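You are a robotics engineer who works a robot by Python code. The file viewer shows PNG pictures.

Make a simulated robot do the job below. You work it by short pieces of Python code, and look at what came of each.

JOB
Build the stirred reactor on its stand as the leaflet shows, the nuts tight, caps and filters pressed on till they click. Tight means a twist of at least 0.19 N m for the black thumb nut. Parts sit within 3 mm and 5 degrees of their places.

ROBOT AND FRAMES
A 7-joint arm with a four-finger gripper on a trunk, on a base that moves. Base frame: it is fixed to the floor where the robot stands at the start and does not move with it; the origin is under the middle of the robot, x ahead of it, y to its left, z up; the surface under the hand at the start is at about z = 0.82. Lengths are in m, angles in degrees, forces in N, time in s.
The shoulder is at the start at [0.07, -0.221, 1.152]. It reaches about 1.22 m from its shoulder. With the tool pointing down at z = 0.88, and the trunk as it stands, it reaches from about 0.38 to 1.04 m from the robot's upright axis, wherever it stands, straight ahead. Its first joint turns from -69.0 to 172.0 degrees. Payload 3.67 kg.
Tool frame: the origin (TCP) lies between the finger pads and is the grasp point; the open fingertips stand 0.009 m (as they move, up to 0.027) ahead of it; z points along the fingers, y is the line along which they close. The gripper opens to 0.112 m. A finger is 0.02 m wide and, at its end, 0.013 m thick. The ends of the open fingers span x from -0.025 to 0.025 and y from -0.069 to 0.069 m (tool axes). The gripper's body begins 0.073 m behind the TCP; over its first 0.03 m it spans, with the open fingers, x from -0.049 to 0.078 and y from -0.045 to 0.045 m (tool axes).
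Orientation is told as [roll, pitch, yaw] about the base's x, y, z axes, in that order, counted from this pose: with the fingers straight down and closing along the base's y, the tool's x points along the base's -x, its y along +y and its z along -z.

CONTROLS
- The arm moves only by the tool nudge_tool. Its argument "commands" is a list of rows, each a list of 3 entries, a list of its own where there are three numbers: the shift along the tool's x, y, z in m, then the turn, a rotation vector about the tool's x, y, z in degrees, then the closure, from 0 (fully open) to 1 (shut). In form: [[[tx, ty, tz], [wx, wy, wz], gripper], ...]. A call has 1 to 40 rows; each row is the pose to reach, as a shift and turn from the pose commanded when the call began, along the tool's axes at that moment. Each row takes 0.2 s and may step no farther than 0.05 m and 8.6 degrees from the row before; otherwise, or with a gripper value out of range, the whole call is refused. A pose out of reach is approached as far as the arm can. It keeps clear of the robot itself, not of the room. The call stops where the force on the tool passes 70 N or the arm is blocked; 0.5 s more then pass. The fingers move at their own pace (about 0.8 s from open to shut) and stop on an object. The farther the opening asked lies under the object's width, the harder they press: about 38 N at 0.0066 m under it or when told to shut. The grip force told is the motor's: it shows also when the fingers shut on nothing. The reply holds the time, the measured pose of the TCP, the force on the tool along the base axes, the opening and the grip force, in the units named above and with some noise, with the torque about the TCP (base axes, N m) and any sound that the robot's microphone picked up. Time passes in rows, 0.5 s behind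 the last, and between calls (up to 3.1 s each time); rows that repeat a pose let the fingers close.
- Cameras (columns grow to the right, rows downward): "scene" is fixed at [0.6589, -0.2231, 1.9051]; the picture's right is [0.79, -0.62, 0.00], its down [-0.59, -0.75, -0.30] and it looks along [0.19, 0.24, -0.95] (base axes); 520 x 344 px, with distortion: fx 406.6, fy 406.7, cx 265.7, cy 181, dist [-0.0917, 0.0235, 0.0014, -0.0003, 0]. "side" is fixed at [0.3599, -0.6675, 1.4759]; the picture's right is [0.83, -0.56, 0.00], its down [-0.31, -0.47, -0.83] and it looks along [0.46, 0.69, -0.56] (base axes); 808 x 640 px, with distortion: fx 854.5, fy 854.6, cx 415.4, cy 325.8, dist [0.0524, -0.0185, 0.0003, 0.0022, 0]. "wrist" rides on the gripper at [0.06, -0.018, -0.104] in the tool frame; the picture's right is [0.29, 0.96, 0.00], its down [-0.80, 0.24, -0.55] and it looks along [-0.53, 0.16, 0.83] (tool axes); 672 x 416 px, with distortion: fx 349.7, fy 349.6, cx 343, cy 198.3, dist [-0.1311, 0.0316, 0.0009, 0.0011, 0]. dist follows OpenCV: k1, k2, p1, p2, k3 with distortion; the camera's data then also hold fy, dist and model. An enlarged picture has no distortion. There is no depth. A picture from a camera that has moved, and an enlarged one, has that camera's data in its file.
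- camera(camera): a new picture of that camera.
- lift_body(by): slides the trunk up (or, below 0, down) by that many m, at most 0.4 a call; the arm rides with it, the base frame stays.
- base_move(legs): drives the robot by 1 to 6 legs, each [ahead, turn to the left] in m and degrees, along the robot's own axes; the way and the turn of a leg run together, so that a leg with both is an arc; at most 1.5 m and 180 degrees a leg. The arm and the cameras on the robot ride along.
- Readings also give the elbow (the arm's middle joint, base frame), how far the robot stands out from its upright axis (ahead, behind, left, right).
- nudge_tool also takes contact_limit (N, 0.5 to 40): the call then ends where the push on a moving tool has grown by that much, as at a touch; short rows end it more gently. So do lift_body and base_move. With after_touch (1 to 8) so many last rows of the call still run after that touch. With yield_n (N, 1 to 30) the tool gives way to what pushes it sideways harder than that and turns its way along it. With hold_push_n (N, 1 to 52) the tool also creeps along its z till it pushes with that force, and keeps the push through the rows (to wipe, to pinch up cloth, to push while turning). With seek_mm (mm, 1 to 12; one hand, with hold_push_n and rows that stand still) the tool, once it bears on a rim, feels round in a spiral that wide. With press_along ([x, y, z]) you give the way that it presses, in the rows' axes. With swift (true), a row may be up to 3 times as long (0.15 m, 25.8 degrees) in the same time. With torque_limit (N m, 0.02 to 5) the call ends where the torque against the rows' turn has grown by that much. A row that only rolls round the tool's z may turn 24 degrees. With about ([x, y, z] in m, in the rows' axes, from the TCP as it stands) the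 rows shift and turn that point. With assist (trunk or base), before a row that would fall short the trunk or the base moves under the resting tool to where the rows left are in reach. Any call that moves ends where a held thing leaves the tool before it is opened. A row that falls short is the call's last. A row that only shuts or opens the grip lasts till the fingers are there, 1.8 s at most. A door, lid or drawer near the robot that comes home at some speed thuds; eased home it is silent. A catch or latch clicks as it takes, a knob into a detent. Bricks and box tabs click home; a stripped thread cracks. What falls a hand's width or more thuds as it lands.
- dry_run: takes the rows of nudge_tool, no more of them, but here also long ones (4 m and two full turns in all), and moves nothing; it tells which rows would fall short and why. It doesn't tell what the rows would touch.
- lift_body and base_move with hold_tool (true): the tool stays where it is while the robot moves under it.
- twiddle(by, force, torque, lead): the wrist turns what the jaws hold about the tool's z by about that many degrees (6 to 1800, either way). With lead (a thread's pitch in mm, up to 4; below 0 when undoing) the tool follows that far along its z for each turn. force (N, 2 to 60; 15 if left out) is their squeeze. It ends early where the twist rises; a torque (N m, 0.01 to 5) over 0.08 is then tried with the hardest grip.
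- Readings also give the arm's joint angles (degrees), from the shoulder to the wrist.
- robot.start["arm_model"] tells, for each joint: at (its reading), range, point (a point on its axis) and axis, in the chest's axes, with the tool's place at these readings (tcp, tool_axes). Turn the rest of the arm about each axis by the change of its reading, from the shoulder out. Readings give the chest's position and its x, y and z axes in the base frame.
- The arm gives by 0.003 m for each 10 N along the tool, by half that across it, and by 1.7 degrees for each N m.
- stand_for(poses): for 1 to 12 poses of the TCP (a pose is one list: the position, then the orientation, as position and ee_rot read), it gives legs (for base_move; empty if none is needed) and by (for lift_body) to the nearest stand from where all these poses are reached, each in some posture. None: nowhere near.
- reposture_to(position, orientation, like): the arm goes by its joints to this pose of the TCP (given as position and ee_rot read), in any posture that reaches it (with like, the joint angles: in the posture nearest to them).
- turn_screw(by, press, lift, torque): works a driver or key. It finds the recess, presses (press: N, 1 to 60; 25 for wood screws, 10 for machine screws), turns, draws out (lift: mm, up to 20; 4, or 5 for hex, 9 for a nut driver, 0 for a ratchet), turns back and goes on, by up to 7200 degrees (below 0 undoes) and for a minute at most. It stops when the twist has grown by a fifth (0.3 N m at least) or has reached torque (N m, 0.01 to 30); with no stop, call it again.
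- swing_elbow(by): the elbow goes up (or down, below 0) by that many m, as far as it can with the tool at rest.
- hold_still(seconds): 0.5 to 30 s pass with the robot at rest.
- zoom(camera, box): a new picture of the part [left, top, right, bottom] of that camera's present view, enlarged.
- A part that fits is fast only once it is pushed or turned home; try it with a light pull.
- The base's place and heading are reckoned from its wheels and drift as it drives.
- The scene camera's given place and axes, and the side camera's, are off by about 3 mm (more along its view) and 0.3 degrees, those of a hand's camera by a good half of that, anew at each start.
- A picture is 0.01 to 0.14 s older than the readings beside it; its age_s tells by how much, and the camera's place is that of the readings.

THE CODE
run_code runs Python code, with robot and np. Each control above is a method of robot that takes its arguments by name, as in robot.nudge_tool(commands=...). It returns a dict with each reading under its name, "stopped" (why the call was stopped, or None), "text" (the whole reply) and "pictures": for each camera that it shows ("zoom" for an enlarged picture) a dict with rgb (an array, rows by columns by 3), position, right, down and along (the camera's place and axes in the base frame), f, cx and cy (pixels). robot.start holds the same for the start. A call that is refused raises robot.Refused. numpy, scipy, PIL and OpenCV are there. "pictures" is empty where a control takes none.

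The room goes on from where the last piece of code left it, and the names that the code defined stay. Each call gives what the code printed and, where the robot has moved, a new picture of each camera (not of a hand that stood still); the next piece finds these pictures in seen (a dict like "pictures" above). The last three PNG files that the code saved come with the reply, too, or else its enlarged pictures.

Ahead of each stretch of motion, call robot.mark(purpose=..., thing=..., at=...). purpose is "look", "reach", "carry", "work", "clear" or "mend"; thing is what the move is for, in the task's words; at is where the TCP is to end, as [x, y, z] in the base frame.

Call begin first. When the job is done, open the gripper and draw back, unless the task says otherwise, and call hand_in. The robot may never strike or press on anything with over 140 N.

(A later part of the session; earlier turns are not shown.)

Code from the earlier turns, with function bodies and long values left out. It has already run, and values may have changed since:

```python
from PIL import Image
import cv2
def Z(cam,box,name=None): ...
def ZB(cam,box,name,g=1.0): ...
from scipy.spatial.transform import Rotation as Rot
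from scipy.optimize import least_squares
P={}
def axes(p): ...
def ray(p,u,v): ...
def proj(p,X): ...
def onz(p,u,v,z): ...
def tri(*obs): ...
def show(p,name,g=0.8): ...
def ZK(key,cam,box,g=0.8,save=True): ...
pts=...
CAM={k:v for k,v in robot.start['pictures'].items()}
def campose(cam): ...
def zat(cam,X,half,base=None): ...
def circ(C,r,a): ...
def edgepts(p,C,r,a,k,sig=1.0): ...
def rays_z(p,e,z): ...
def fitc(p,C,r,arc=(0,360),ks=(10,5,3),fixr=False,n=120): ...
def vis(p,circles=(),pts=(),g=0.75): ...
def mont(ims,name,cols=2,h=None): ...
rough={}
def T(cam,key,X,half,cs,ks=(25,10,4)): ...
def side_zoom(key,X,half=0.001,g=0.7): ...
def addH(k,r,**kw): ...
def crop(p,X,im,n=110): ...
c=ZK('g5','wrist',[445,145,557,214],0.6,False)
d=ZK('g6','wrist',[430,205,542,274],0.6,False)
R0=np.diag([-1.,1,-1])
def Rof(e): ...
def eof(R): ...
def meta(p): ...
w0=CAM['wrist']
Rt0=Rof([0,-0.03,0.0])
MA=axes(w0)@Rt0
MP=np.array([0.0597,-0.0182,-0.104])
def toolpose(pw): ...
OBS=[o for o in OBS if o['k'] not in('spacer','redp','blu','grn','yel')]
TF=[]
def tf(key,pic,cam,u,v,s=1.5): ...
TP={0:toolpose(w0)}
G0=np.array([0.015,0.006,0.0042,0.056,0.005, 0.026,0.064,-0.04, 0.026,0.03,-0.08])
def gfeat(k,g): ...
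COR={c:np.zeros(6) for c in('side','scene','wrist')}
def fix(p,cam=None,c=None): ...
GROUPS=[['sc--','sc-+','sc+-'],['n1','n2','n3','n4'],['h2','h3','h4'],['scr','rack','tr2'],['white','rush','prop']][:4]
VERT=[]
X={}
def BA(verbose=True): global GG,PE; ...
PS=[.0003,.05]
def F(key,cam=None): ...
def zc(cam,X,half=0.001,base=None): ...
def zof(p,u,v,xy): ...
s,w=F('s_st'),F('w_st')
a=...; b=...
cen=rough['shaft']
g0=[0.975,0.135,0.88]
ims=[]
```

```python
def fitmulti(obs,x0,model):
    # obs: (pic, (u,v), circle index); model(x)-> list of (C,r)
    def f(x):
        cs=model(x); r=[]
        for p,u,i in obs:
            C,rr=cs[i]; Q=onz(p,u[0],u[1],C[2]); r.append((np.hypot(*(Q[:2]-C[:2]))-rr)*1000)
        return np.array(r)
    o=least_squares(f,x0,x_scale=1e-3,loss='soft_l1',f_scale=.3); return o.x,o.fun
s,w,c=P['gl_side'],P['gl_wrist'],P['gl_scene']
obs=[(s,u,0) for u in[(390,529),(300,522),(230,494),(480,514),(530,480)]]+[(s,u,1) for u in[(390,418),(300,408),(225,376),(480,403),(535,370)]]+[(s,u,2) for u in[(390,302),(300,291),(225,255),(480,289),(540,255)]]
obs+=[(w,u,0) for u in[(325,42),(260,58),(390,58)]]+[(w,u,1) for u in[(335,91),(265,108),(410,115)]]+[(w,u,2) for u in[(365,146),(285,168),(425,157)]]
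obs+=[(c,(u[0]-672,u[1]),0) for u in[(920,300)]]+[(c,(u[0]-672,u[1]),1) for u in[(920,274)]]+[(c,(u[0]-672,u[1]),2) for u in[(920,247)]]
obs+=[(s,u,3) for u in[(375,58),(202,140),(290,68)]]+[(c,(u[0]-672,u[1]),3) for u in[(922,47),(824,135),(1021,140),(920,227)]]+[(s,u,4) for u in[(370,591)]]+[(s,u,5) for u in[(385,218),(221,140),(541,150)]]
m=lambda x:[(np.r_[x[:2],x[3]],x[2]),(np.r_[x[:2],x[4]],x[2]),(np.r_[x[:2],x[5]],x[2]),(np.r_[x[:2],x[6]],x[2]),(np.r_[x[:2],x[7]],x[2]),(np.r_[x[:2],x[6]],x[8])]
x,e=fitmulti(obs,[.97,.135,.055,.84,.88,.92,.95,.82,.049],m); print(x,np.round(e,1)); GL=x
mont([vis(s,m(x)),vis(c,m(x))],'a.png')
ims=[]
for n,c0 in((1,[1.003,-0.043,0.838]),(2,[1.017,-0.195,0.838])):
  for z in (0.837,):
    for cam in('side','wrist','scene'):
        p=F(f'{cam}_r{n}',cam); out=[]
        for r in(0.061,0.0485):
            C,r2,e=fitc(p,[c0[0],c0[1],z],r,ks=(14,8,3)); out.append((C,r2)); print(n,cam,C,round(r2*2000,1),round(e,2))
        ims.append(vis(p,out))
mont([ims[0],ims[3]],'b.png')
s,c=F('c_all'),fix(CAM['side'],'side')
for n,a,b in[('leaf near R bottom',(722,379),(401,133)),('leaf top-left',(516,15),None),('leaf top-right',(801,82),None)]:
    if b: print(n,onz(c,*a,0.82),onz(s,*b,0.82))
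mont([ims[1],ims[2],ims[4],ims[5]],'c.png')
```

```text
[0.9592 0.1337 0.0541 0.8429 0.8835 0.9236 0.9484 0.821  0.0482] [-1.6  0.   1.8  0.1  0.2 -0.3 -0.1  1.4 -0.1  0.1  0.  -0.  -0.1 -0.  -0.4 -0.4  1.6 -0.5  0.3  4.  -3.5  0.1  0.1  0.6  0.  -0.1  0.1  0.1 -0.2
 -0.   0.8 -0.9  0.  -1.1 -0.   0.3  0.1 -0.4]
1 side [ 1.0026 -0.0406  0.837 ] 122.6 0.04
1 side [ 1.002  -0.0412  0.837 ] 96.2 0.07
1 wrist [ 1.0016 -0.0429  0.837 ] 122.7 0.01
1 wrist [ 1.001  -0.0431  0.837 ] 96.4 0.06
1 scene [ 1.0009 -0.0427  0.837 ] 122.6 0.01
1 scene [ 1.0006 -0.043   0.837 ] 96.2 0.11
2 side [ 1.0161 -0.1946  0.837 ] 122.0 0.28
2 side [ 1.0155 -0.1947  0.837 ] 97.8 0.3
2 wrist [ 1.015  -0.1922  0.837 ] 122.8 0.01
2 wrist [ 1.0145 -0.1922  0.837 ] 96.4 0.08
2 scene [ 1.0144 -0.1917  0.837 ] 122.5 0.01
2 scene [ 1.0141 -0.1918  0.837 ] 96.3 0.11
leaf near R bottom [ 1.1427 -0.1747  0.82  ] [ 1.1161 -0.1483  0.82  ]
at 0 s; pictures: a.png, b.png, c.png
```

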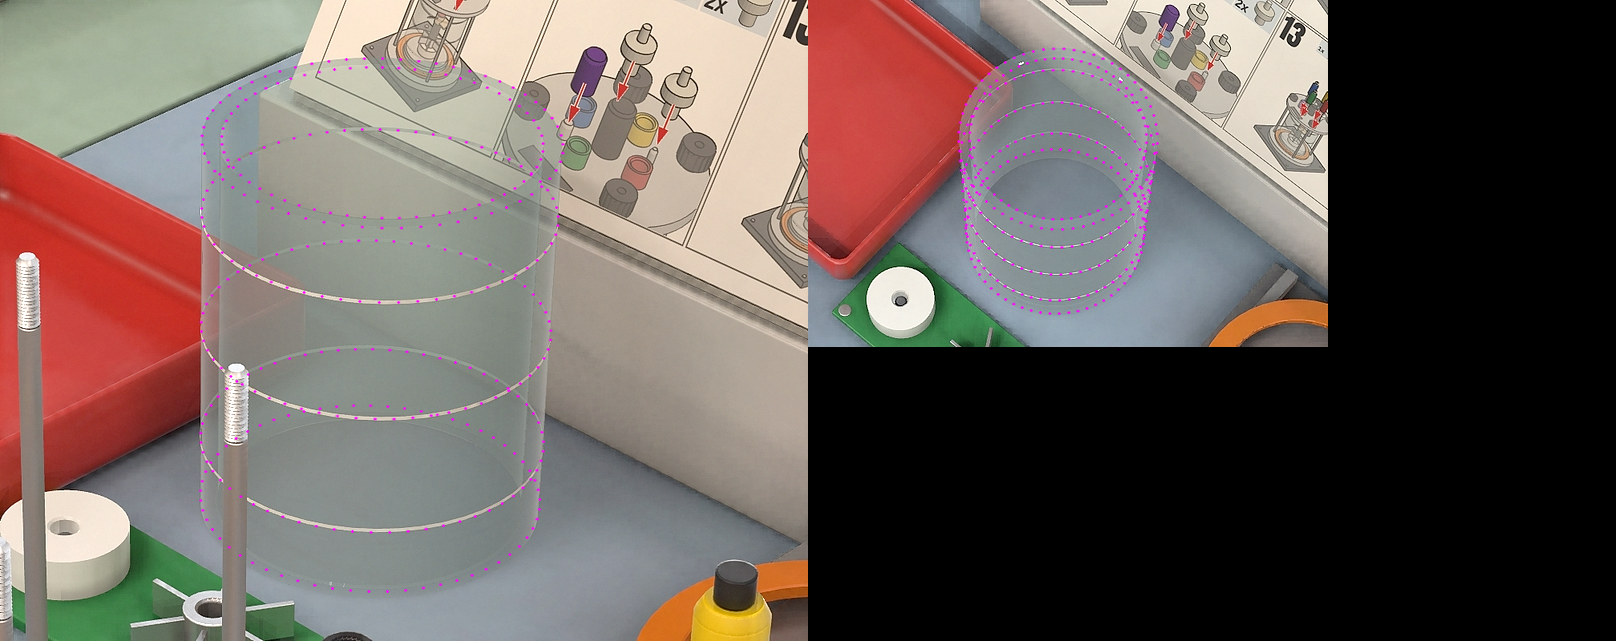

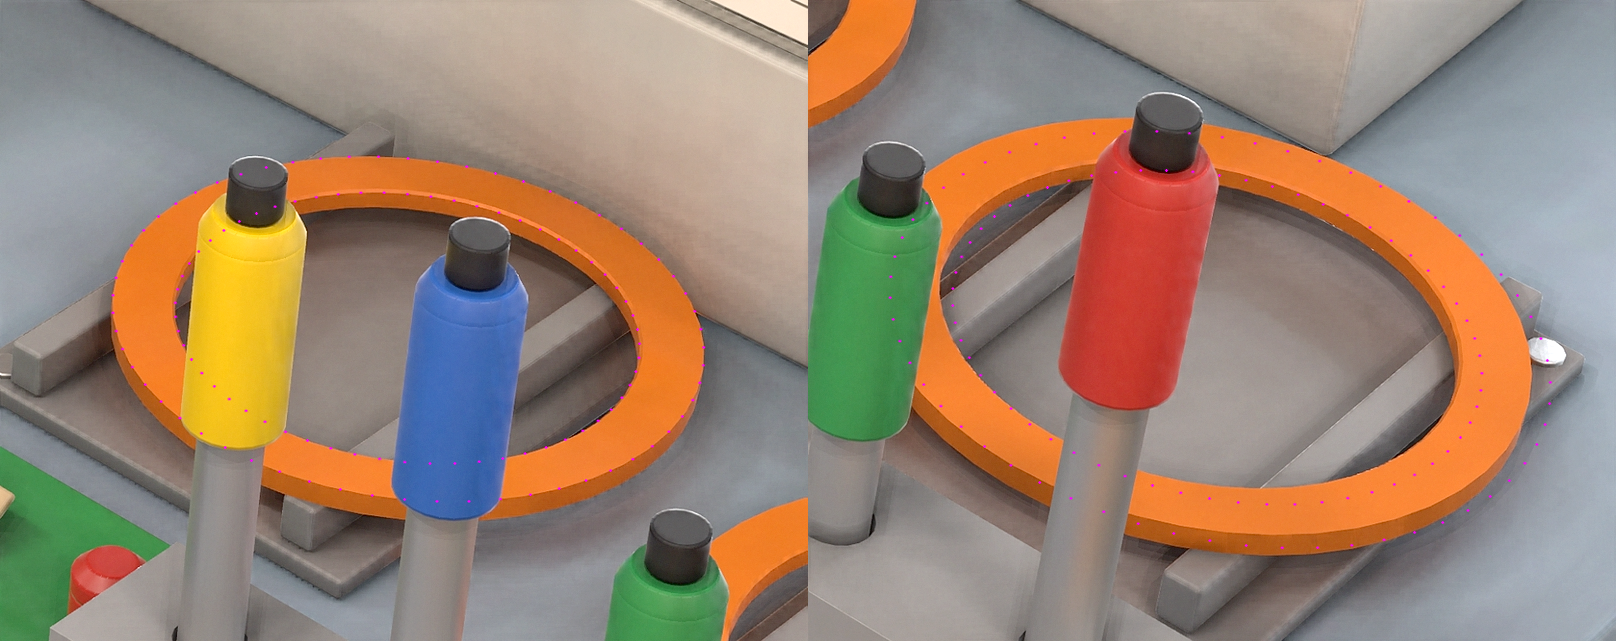

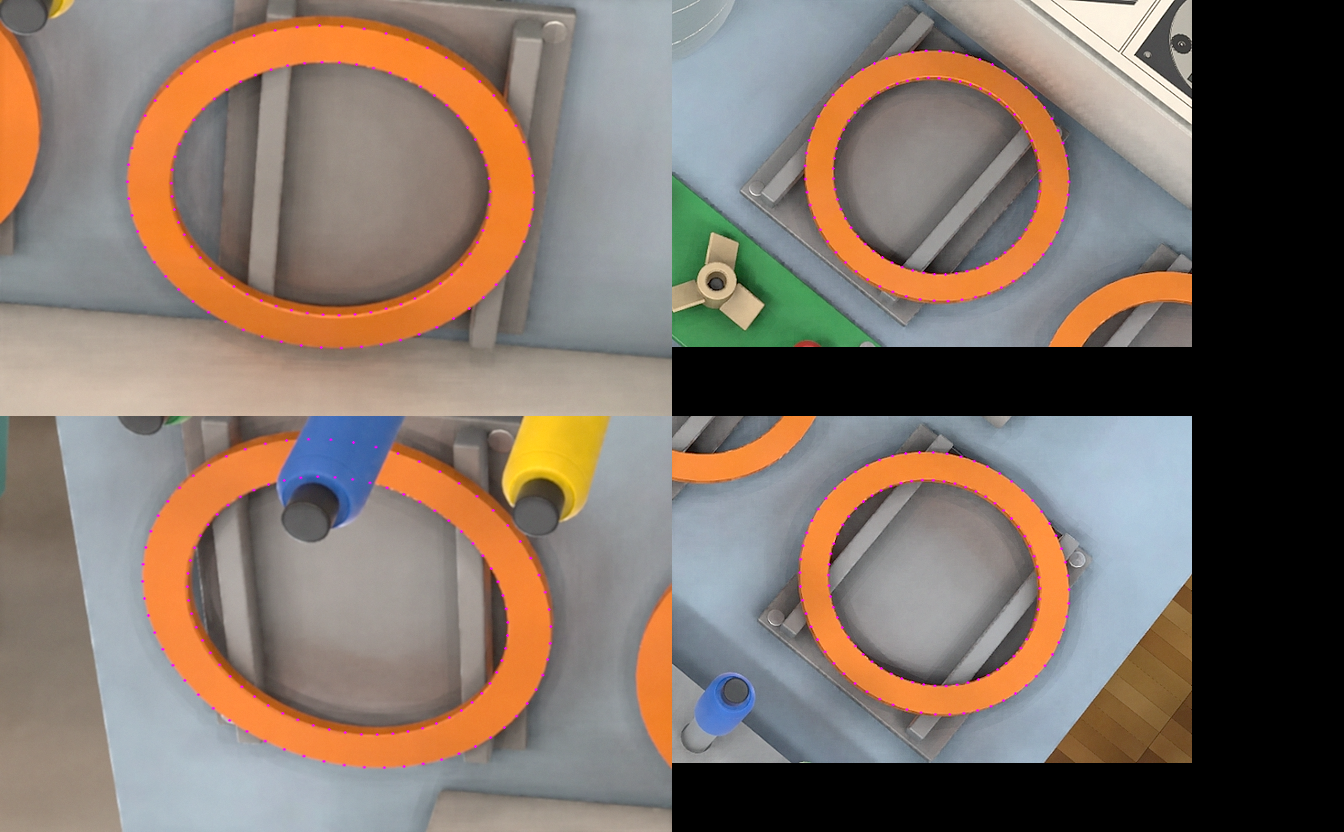

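```python
p=F('wrist_r1','wrist')
for u in[(281,10),(276,70),(261,285),(525,35),(483,340)]: print('rail1',onz(p,*u,0.835))
p=F('wrist_r2','wrist')
for u in[(215,10),(245,255),(470,25),(475,340)]: print('rail2',onz(p,*u,0.835))
from scipy.spatial.transform import Slerp
ST=dict(t=toolpose(w0)[0],R=toolpose(w0)[1],g=0.0); LOG=[]; WP=w0
def Ry(y): return Rof([0,0,y])
def asR(o): return Ry(o) if np.isscalar(o) else np.array(o)
def tip(w):
    dy=w/2+0.013-0.0283; return 0.009+np.sqrt(0.0558**2-dy**2)-0.038
def torows(poses):
    t,R=ST['t'],ST['R']
    return [[[float(v) for v in R.T@(p-t)],[float(v) for v in np.degrees(Rot.from_matrix(R.T@Q).as_rotvec())],float(np.clip(g,0,1))] for p,Q,g in poses]
def plan(wps,v=0.04,w=7.5,acc=0.34,blend=0.04,vend=0.0):
    """wps: (pos, yaw or R or None, grip or None); rounded corners, eased ends"""
    Pn=[ST['t']]; Rs=[ST['R']]; Gs=[ST['g']]
    for p,o,g in wps:
        Pn.append(np.array(p,float)); Rs.append(Rs[-1] if o is None else asR(o)); Gs.append(Gs[-1] if g is None else g)
    n=len(Pn)-1; sl=Slerp(np.arange(n+1),Rot.from_matrix(Rs)); Pn=np.array(Pn)
    u=np.linspace(0,n,200*n+1); Q=np.stack([np.interp(u,np.arange(n+1),Pn[:,i]) for i in range(3)],1)
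    L=np.linalg.norm(np.diff(Pn,axis=0),axis=1)+1e-9
    for j in range(1,n):
        b=min(blend,0.5*L[j-1],0.5*L[j]); a0=b/L[j-1]; a1=b/L[j]
        m=(u>=j-a0)&(u<=j+a1); s=np.where(u[m]<j,0.5*(u[m]-(j-a0))/a0,0.5+0.5*(u[m]-j)/a1)[:,None]
        A=Pn[j]+(Pn[j-1]-Pn[j])*a0; B=Pn[j]+(Pn[j+1]-Pn[j])*a1
        Q[m]=(1-s)**2*A+2*s*(1-s)*Pn[j]+s*s*B
    RR=sl(u); da=np.degrees((RR[:-1].inv()*RR[1:]).magnitude()); dp=np.linalg.norm(np.diff(Q,axis=0),axis=1)
    S=np.r_[0,np.cumsum(np.maximum(np.maximum(dp/v,da/w),1e-7))]; T=S[-1]
    N=1
    while True:
        k=np.arange(N); st=np.minimum(np.minimum((k+1)*acc,(N-k)*acc*0.8+vend),1.0)
        if st.sum()>=T: break
        N+=1
    s=np.cumsum(st)/st.sum()*T; uu=np.clip(np.interp(s,S,u),0,n)
    return [(np.array([np.interp(x,u,Q[:,i]) for i in range(3)]),sl(x).as_matrix(),np.interp(x,np.arange(n+1),Gs)) for x in uu]
def upd(r,quiet=False):
    global WP
    pw=(r.get('pictures') or {}).get('wrist') or robot.camera(camera='wrist')['pictures']['wrist']
    WP=pw; t,R=toolpose(pw); ST.update(t=t,R=R,w=r['width'],r=r); LOG.append((np.array(r['position']),np.array(r['ee_rot']),meta(pw)))
    if not quiet:
        print('t',r['time'],'tcp',t,'rot',np.round(eof(R),2),'| read',r['position'],r['ee_rot'],'F',r['contact_force'],'T',r['ft_torque'],'w',r['width'],'gf',r['grip_force'],'stop',r['stopped'])
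        known=('time','position','ee_rot','contact_force','ft_torque','width','grip_force','joint','elbow','trunk','robot x','stands','chest')
        ex=[l for l in r['text'].split('\n') if not l.startswith(known)]
        if ex: print('   ',ex)
    return r
def run(poses,**kw):
    rows=torows(poses); r=robot.nudge_tool(commands=rows,**kw); ST['g']=rows[-1][2]; return upd(r)
def go(wps,hold=0,v=0.04,w=7.5,acc=0.34,blend=0.04,**kw):
    ps=plan(wps,v,w,acc,blend); ps+= [ps[-1]]*hold; return run(ps,**kw)
def dry(wps):
    ps=plan(wps); r=robot.dry_run(commands=torows(ps)); print(len(ps),r['text'])
dry([([0.80,-0.075,1.11],-40,0.4),([0.93,-0.043,1.03],-85,0.6),([0.949,-0.038,0.95],-95,0.6),([0.949,-0.038,0.857],-95,0.6)])
```

```text
rail1 [ 0.9427 -0.0733  0.835 ]
rail1 [ 0.9632 -0.0696  0.835 ]
rail1 [ 1.0438 -0.0543  0.835 ]
rail1 [ 0.9305 -0.0039  0.835 ]
rail1 [1.0454 0.0191 0.835 ]
rail2 [ 0.9615 -0.2377  0.835 ]
rail2 [ 1.0487 -0.2204  0.835 ]
rail2 [ 0.9451 -0.1665  0.835 ]
rail2 [ 1.0619 -0.146   0.835 ]
19 every row is in reach
at 0 s; pictures: scene, wrist, side
```

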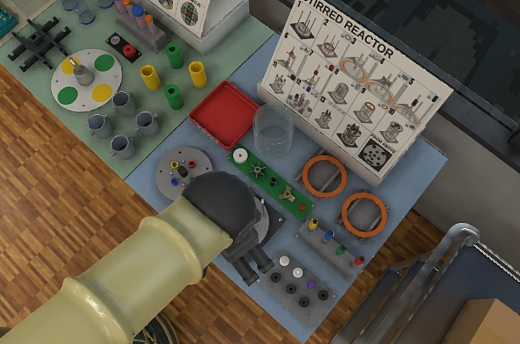

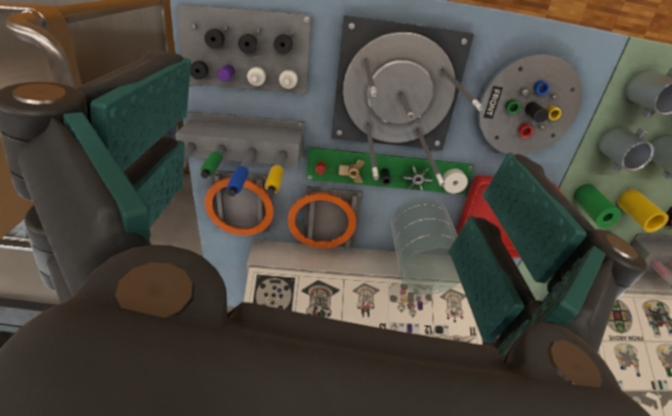

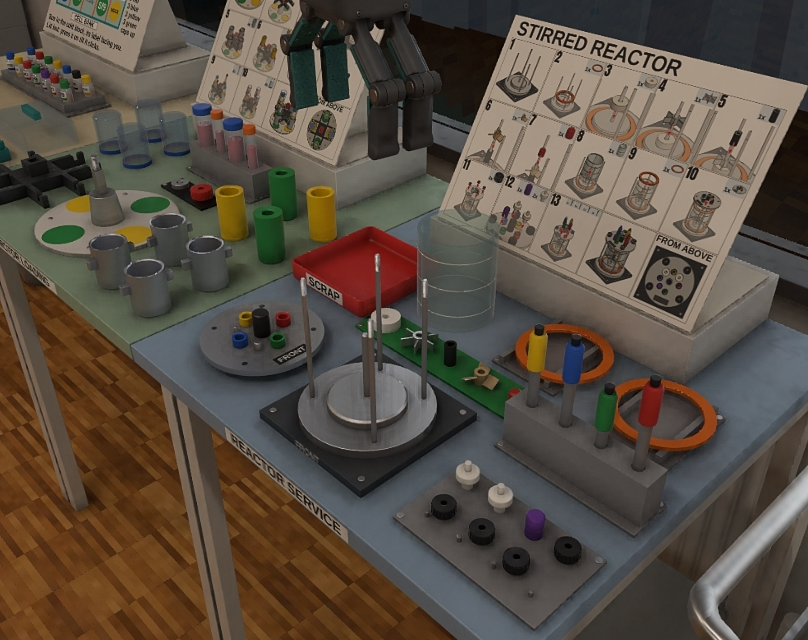

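```python
robot.mark(purpose='reach',thing='orange gasket ring',at=[0.949,-0.036,0.860])
r=go([([0.80,-0.072,1.11],-42,0.45)])
print(r['text'])
```

```text
t 2.5 tcp [ 0.7977 -0.0711  1.1125] rot [  0.08   0.09 -42.08] | read [0.7985, -0.0704, 1.1128] [0.0, 0.0, -42.1] F [1.0, 0.8, -0.4] T [0.0, -0.02, -0.01] w 0.0611 gf 0.0 stop None
time: 2.5
position: [0.7985, -0.0704, 1.1128]
ee_rot: [0.0, 0.0, -42.1]
contact_force: [1.0, 0.8, -0.4]
ft_torque: [0.0, -0.02, -0.01]
width: 0.0611
grip_force: 0.0
joint angles: [147.2, -12.0, 3.8, 88.8, 9.6, -57.8, 46.7]
elbow: [0.3762, -0.1123, 1.5583]
joints allow a turn about the tool's z of: [10.0, -270.0]
trunk travel left (down, up): [-0.6, 0.24]
robot x, y, heading: [0.0018, 0.0009, 0.1]
stands out: [0.854, 0.28, 0.3, 0.301]
chest position: [-0.0003, -0.0003, 1.1515]
chest axes: [[1.0, 0.0, -0.0001], [0.0, 1.0, 0.0], [0.0001, 0.0, 1.0]]
at 3 s; pictures: scene, wrist, side
```

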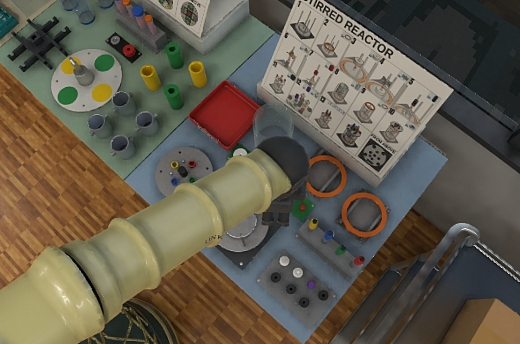

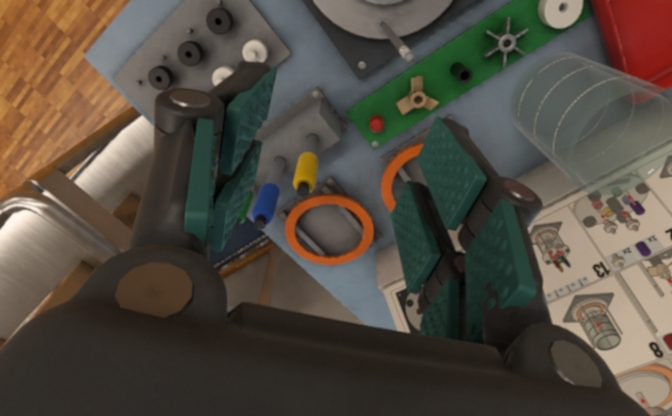

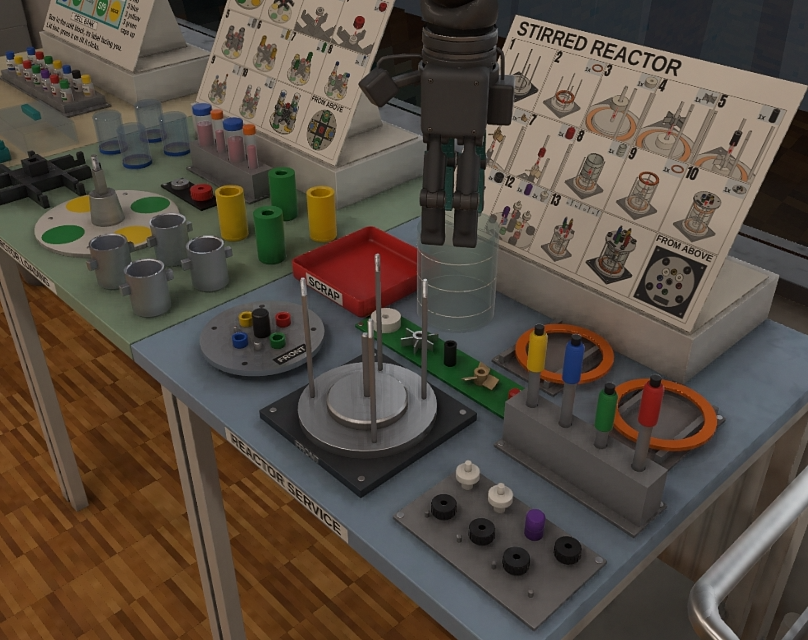

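```python
print(toolpose(seen['wrist'])[0], toolpose(campose('wrist'))[0])
def refresh():
    global WP
    WP=campose('wrist'); t,R=toolpose(WP); ST.update(t=t,R=R); CAM['wrist']=WP; return t
refresh()
p=ZK('s_gr2','side',[330,0,560,255],0.55)
p=ZK('s_gr3','side',[350,20,530,160],0.5)
dry([([0.93,-0.043,1.03],-85,0.6),([0.949,-0.038,0.95],-97,0.6),([0.949,-0.038,0.857],-97,0.6)])
```

```text
[ 0.7977 -0.0711  1.1125] [ 0.7977 -0.0711  1.1125]
13 every row is in reach
at 3 s; pictures: scene, wrist, side, s_gr2.png, s_gr3.png
```

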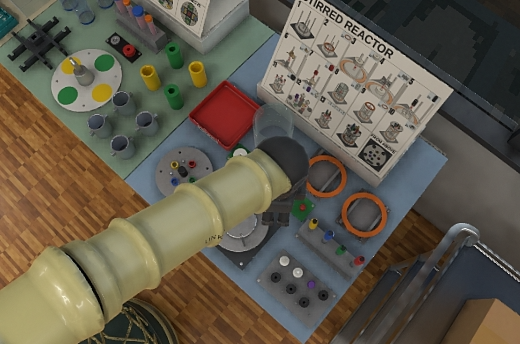

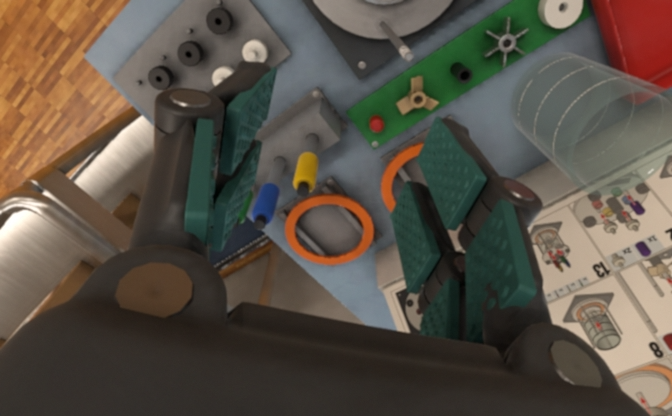

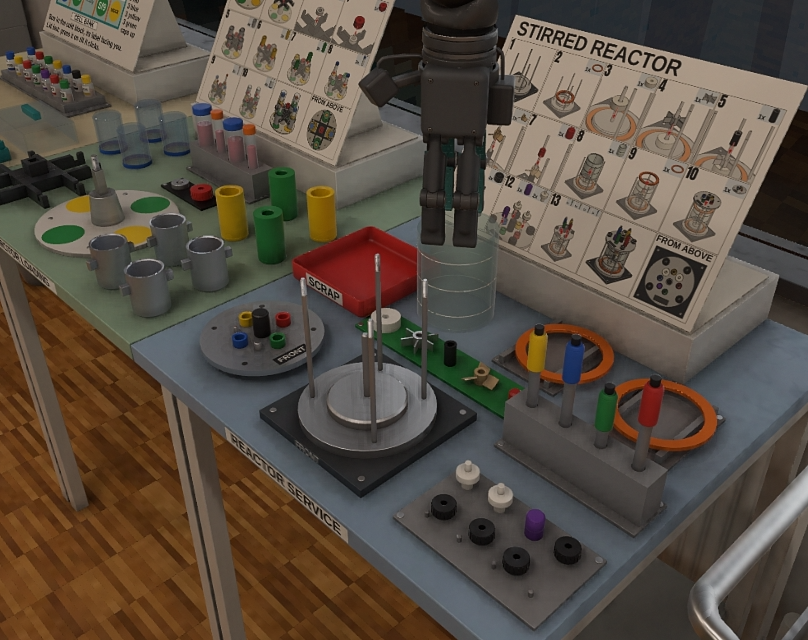

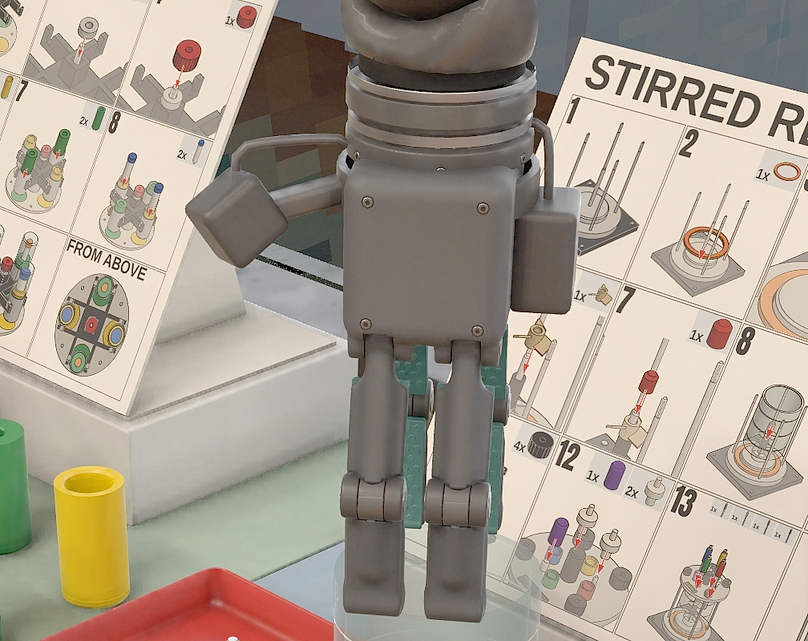

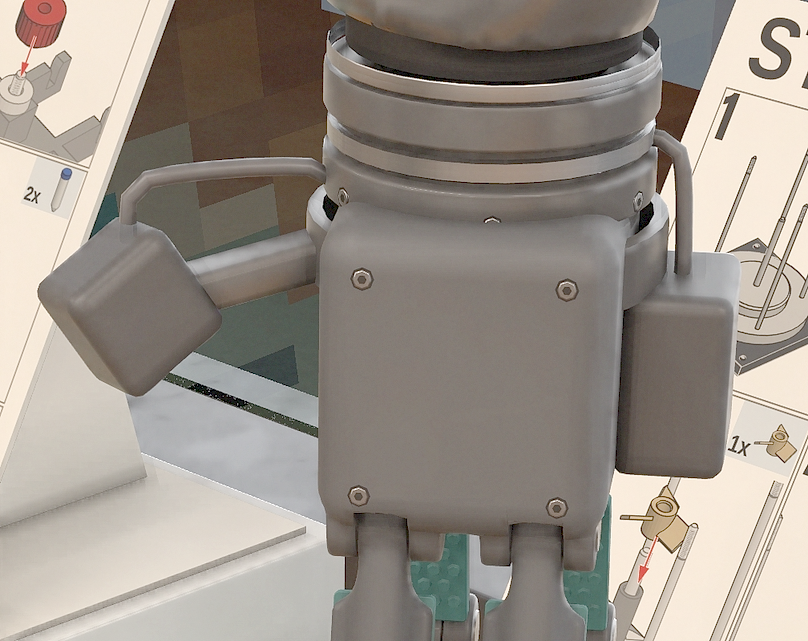

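```python
RAD={k:.0038 for k in['sc--','sc-+','sc+-','sc++','scr','rack','tr2','strip1','h1','h2','h3','h4']}
RAD.update({k:.0034 for k in['n1','n2','n3','n4']}); RAD.update(white=.02,rush=.009,prop=.009,pY=.0052,pB=.0052,pG=.0052)
NP=[0]
def inview(b,Xp,m=12):
    c=np.dot(Xp-b['position'],b['along'])
    if c<0.03: return False
    d=(Xp-b['position'])/np.linalg.norm(Xp-b['position'])
    if np.dot(d,b['along'])<0.62: return False
    u=proj(b,Xp)[0]; H_,W_=b['rgb'].shape[:2]
    return m<u[0]<W_-m and m<u[1]<H_-m
def addview(keys,ks=(14,6,3),name='feat.png',commit=True):
    NP[0]+=1; n=NP[0]; TP[n]=toolpose(WP); ims=[]; CAM['wrist']=WP
    for k in keys:
        Xp=X.get(k,rough.get(k))
        if not inview(WP,Xp): continue
        p=zc('wrist',Xp,RAD[k]*1.3)
        C1,r,e=fitc(p,Xp,RAD[k],ks=ks)
        ok=e<0.07 and abs(r-RAD[k])<0.0003 and np.linalg.norm(C1-Xp)<0.004
        print(k,np.round((C1-Xp)*1000,2),round(r*2000,1),round(e,3),ok)
        if ok and commit: OBS.append(dict(k=k,cam='wrist',p=p['raw'],u=proj(p,C1)[0],pose=n,s=0.8*max(1,p['f']/np.linalg.norm(Xp-p['position'])/4000)))
        im=crop(p,C1,vis(p,[(C1,r)],[C1]),100); cv2.putText(im,k+(' ok' if ok else ' no'),(2,12),0,0.45,(255,255,0)); ims.append(im)
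    if ims and name: mont(ims,name,cols=6)
    return n
addview(['sc+-','scr','rack','strip1','n1','n2','n3','white','rush','prop','pY','pB'])
BA()
```

```text
sc+- [-1.21  0.08  0.  ] 7.6 0.044 True
rack [-1.18 -0.01  0.  ] 7.4 0.047 True
strip1 [-1.04  0.04  0.  ] 7.7 0.052 True
n1 [-1.69 -0.06  0.  ] 7.3 0.04 True
n2 [-1.72 -0.08  0.  ] 7.3 0.038 True
n3 [-1.61 -0.09  0.  ] 7.3 0.042 True
rush [-1.16  0.42  0.  ] 18.2 0.042 True
prop [-1.05  0.26  0.  ] 18.0 0.049 True
pY [-1.1  -0.09  0.  ] 10.0 0.046 True
pB [-0.62 -0.55  0.  ] 10.1 0.09 False
side [-0.2949  0.2078  4.3119] [ 0.0542 -0.1367 -0.2538]
scene [-0.4744 -1.3405  6.2121] [-0.1612 -0.2653  0.1674]
wrist [ 1.5328 -0.2905  1.6359] [-0.2241  0.0302 -0.1526]
cost 24.738627709592976 g [ 14.8507   7.4952   4.1582  56.01     4.2664  26.0366  68.6251 -39.8203  26.2011  28.1977 -77.6413]
h2 [0.6531 0.1552 0.8403] [0.58 0.93 1.53]
h3 [0.759  0.1752 0.8403] [0.69 0.96 1.53]
h4 [0.7263 0.2622 0.8403] [0.74 1.21 1.54]
n1 [ 0.723  -0.1723  0.8423] [0.42 0.49 1.37]
n2 [ 0.7353 -0.2191  0.8423] [0.44 0.56 1.37]
n3 [ 0.7406 -0.2654  0.8422] [0.46 0.64 1.37]
n4 [ 0.7896 -0.2822  0.8423] [0.54 0.67 1.37]
pB [ 0.8717 -0.1799  0.9924] [0.68 0.53 1.2 ]
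pG [ 0.8804 -0.2237  0.9572] [0.69 0.59 1.25]
pY [ 0.8639 -0.1359  0.9823] [0.55 0.41 1.15]
prop [ 0.8858 -0.0201  0.8423] [0.72 0.53 1.47]
rack [ 0.8369 -0.1215  0.8272] [0.58 0.48 1.43]
rush [0.8663 0.0858 0.842 ] [0.76 0.75 1.55]
sc+- [ 0.8278 -0.0614  0.8343] [0.58 0.46 1.42]
sc-+ [0.6465 0.0626 0.8343] [0.49 0.67 1.42]
sc-- [ 0.6752 -0.0901  0.8343] [0.41 0.45 1.41]
scr [ 0.6854 -0.15    0.8272] [0.4  0.48 1.42]
strip1 [ 0.9227 -0.0852  0.827 ] [0.9  0.52 1.74]
tr2 [ 1.0746 -0.2238  0.8272] [1.19 0.76 1.43]
white [0.8544 0.1496 0.8402] [0.86 0.97 1.6 ]
big (('m', 1), 'wrist', 0, array([12.035 , -0.7418]))
at 3 s; pictures: feat.png
```

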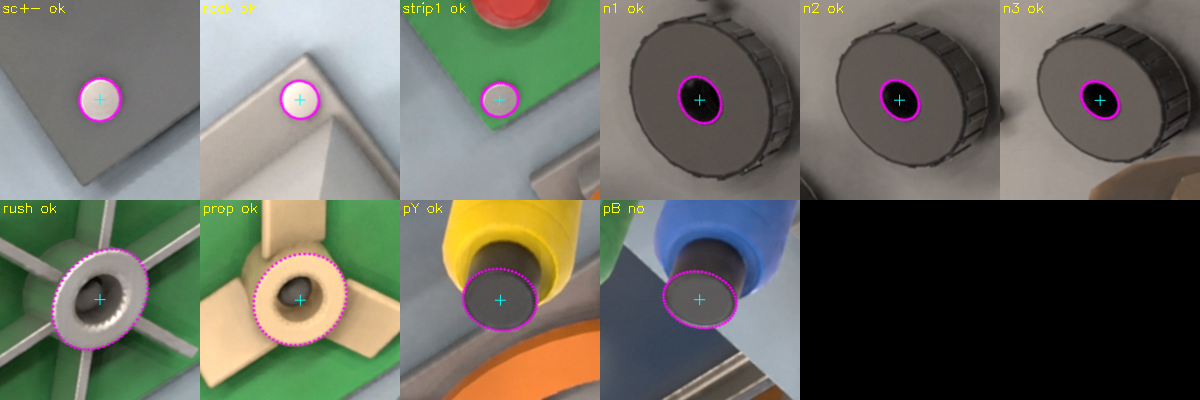

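```python
def G(w): return float(np.clip(1-w/0.1115,0,1))
go([([0.93,-0.04,1.03],-85,G(0.04)),([0.948,-0.036,0.97],-97,G(0.034)),([0.948,-0.036,0.915],-97,None)])
```

```text
t 5.4 tcp [ 0.9522 -0.0358  0.911 ] rot [ -0.03   0.01 -96.7 ] | read [0.9507, -0.0358, 0.9106] [0.0, 0.0, -96.8] F [-0.6, 1.0, 0.1] T [0.0, 0.01, -0.03] w 0.0347 gf 0.0 stop None
at 5 s; pictures: scene, wrist, side
```

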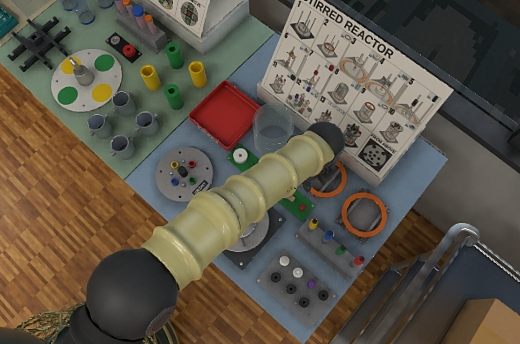

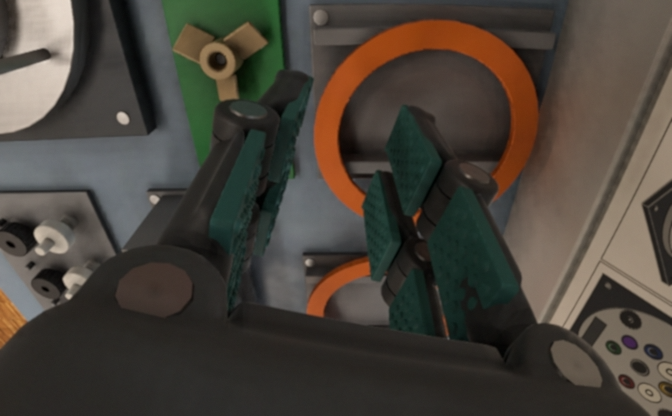

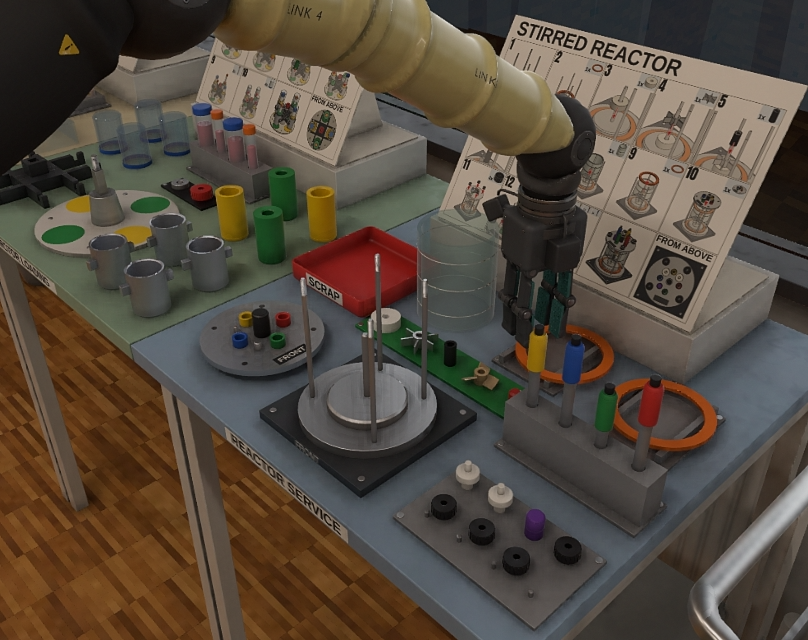

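```python
print(toolpose(WP)[0],toolpose(seen['wrist'])[0],refresh(), seen['wrist']['age_s'],WP['age_s'])
print(ST['r']['text'])
addview(['sc+-','rack','n1','prop','sc--','n2'])
PS=[.0007,.07]
BA(); print({k:(np.round(v[:3]*1000,2),np.round(np.degrees(v[3:]),2)) for k,v in PE.items()})
def wcam(p,n=None):
    return fix(p.get('raw',p)|{'rgb':p['rgb']},'wrist',COR['wrist']+PE.get(n or NP[0],0))
p=wcam(zc('wrist',[1.0,-0.043,0.841],0.065)); out=[]
for z in(0.840,0.842):
  for r in(0.061,0.048):
    C,r2,e=fitc(p,[0.999,-0.043,z],r,ks=(14,6,3)); out.append((C,r2)); print(C,r2*2000,e)
Image.fromarray(vis(p,out)).save('a.png')
ZK('s_gr4','side',[470,160,620,350],0.5)
```

```text
[ 0.9522 -0.0358  0.911 ] [ 0.9522 -0.0358  0.911 ] [ 0.9522 -0.0358  0.911 ] 0.101 0.101
time: 5.4
position: [0.9507, -0.0358, 0.9106]
ee_rot: [0.0, 0.0, -96.8]
contact_force: [-0.6, 1.0, 0.1]
ft_torque: [0.0, 0.01, -0.03]
width: 0.0347
grip_force: 0.0
joint angles: [118.5, -14.0, -0.6, 60.6, 8.5, -57.6, 104.3]
elbow: [0.5287, -0.0981, 1.3594]
joints allow a turn about the tool's z of: [80.0, -310.0]
trunk travel left (down, up): [-0.6, 0.24]
robot x, y, heading: [0.0018, 0.0009, 0.1]
stands out: [1.009, 0.28, 0.3, 0.303]
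chest position: [-0.0002, 0.0007, 1.1511]
chest axes: [[1.0, 0.0, -0.0003], [0.0, 1.0, 0.0001], [0.0003, -0.0001, 1.0]]
sc+- [0.83 0.3  0.  ] 6.7 0.136 False
rack [1.15 1.54 0.  ] 9.4 0.136 False
prop [-0.37  0.09  0.  ] 16.2 0.111 False
n2 [-2.38 -1.4   0.  ] 8.9 0.161 False
side [-0.3008  0.7422  2.1233] [ 0.0472 -0.118  -0.2559]
scene [-0.3965 -1.4833  4.2765] [-0.1688 -0.2488  0.171 ]
wrist [ 1.5811 -0.2214  1.5181] [-0.1745  0.0116 -0.1415]
cost 22.863609049112434 g [ 14.8792   7.4976   4.1662  56.0975   4.3546  26.0648  68.7735 -39.8447  26.2148  28.1856 -77.7689]
h2 [0.6531 0.1557 0.8391] [0.66 1.16 1.82]
h3 [0.7593 0.1757 0.839 ] [0.79 1.22 1.83]
h4 [0.7265 0.2631 0.8391] [0.82 1.51 1.83]
n1 [ 0.7231 -0.1729  0.8412] [0.52 0.69 1.66]
n2 [ 0.7354 -0.2198  0.8412] [0.55 0.77 1.66]
n3 [ 0.7407 -0.2662  0.8411] [0.58 0.87 1.66]
n4 [ 0.7898 -0.2831  0.8412] [0.67 0.92 1.66]
pB [ 0.8722 -0.1804  0.9918] [0.83 0.71 1.34]
pG [ 0.8809 -0.2244  0.9564] [0.86 0.8  1.42]
pY [ 0.8644 -0.1363  0.9816] [0.74 0.6  1.31]
prop [ 0.8864 -0.0203  0.8412] [0.91 0.71 1.75]
rack [ 0.8373 -0.1219  0.8261] [0.75 0.67 1.73]
rush [0.8668 0.0859 0.8409] [0.92 0.95 1.81]
sc+- [ 0.8283 -0.0616  0.8331] [0.74 0.65 1.72]
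sc-+ [0.6464 0.0628 0.8331] [0.57 0.87 1.72]
sc-- [ 0.6751 -0.0904  0.8331] [0.5  0.63 1.71]
scr [ 0.6853 -0.1505  0.8261] [0.5  0.67 1.72]
strip1 [ 0.9234 -0.0856  0.8257] [1.09 0.7  2.  ]
tr2 [ 1.0758 -0.2245  0.8261] [1.52 0.97 1.73]
white [0.8549 0.1499 0.839 ] [1.   1.2  1.88]
big (('m', 1), 'wrist', 0, array([12.406 , -0.7135]))
{0: (array([-0.23,  0.33, -0.5 ]), array([-0.01, -0.01,  0.01])), 1: (array([-0.01,  0.61,  0.62]), array([-0.03,  0.01, -0.03]))}
[ 1.0009 -0.0438  0.84  ] 122.45072053504646 0.07552782359427496
[ 1.0006 -0.0439  0.84  ] 96.04801671687684 0.08040377457079265
[ 1.0003 -0.043   0.842 ] 121.04323657854188 0.07277810041939406
[ 0.9999 -0.0431  0.842 ] 94.9636564003928 0.0772013985195566
at 5 s; pictures: feat.png, a.png, s_gr4.png
```

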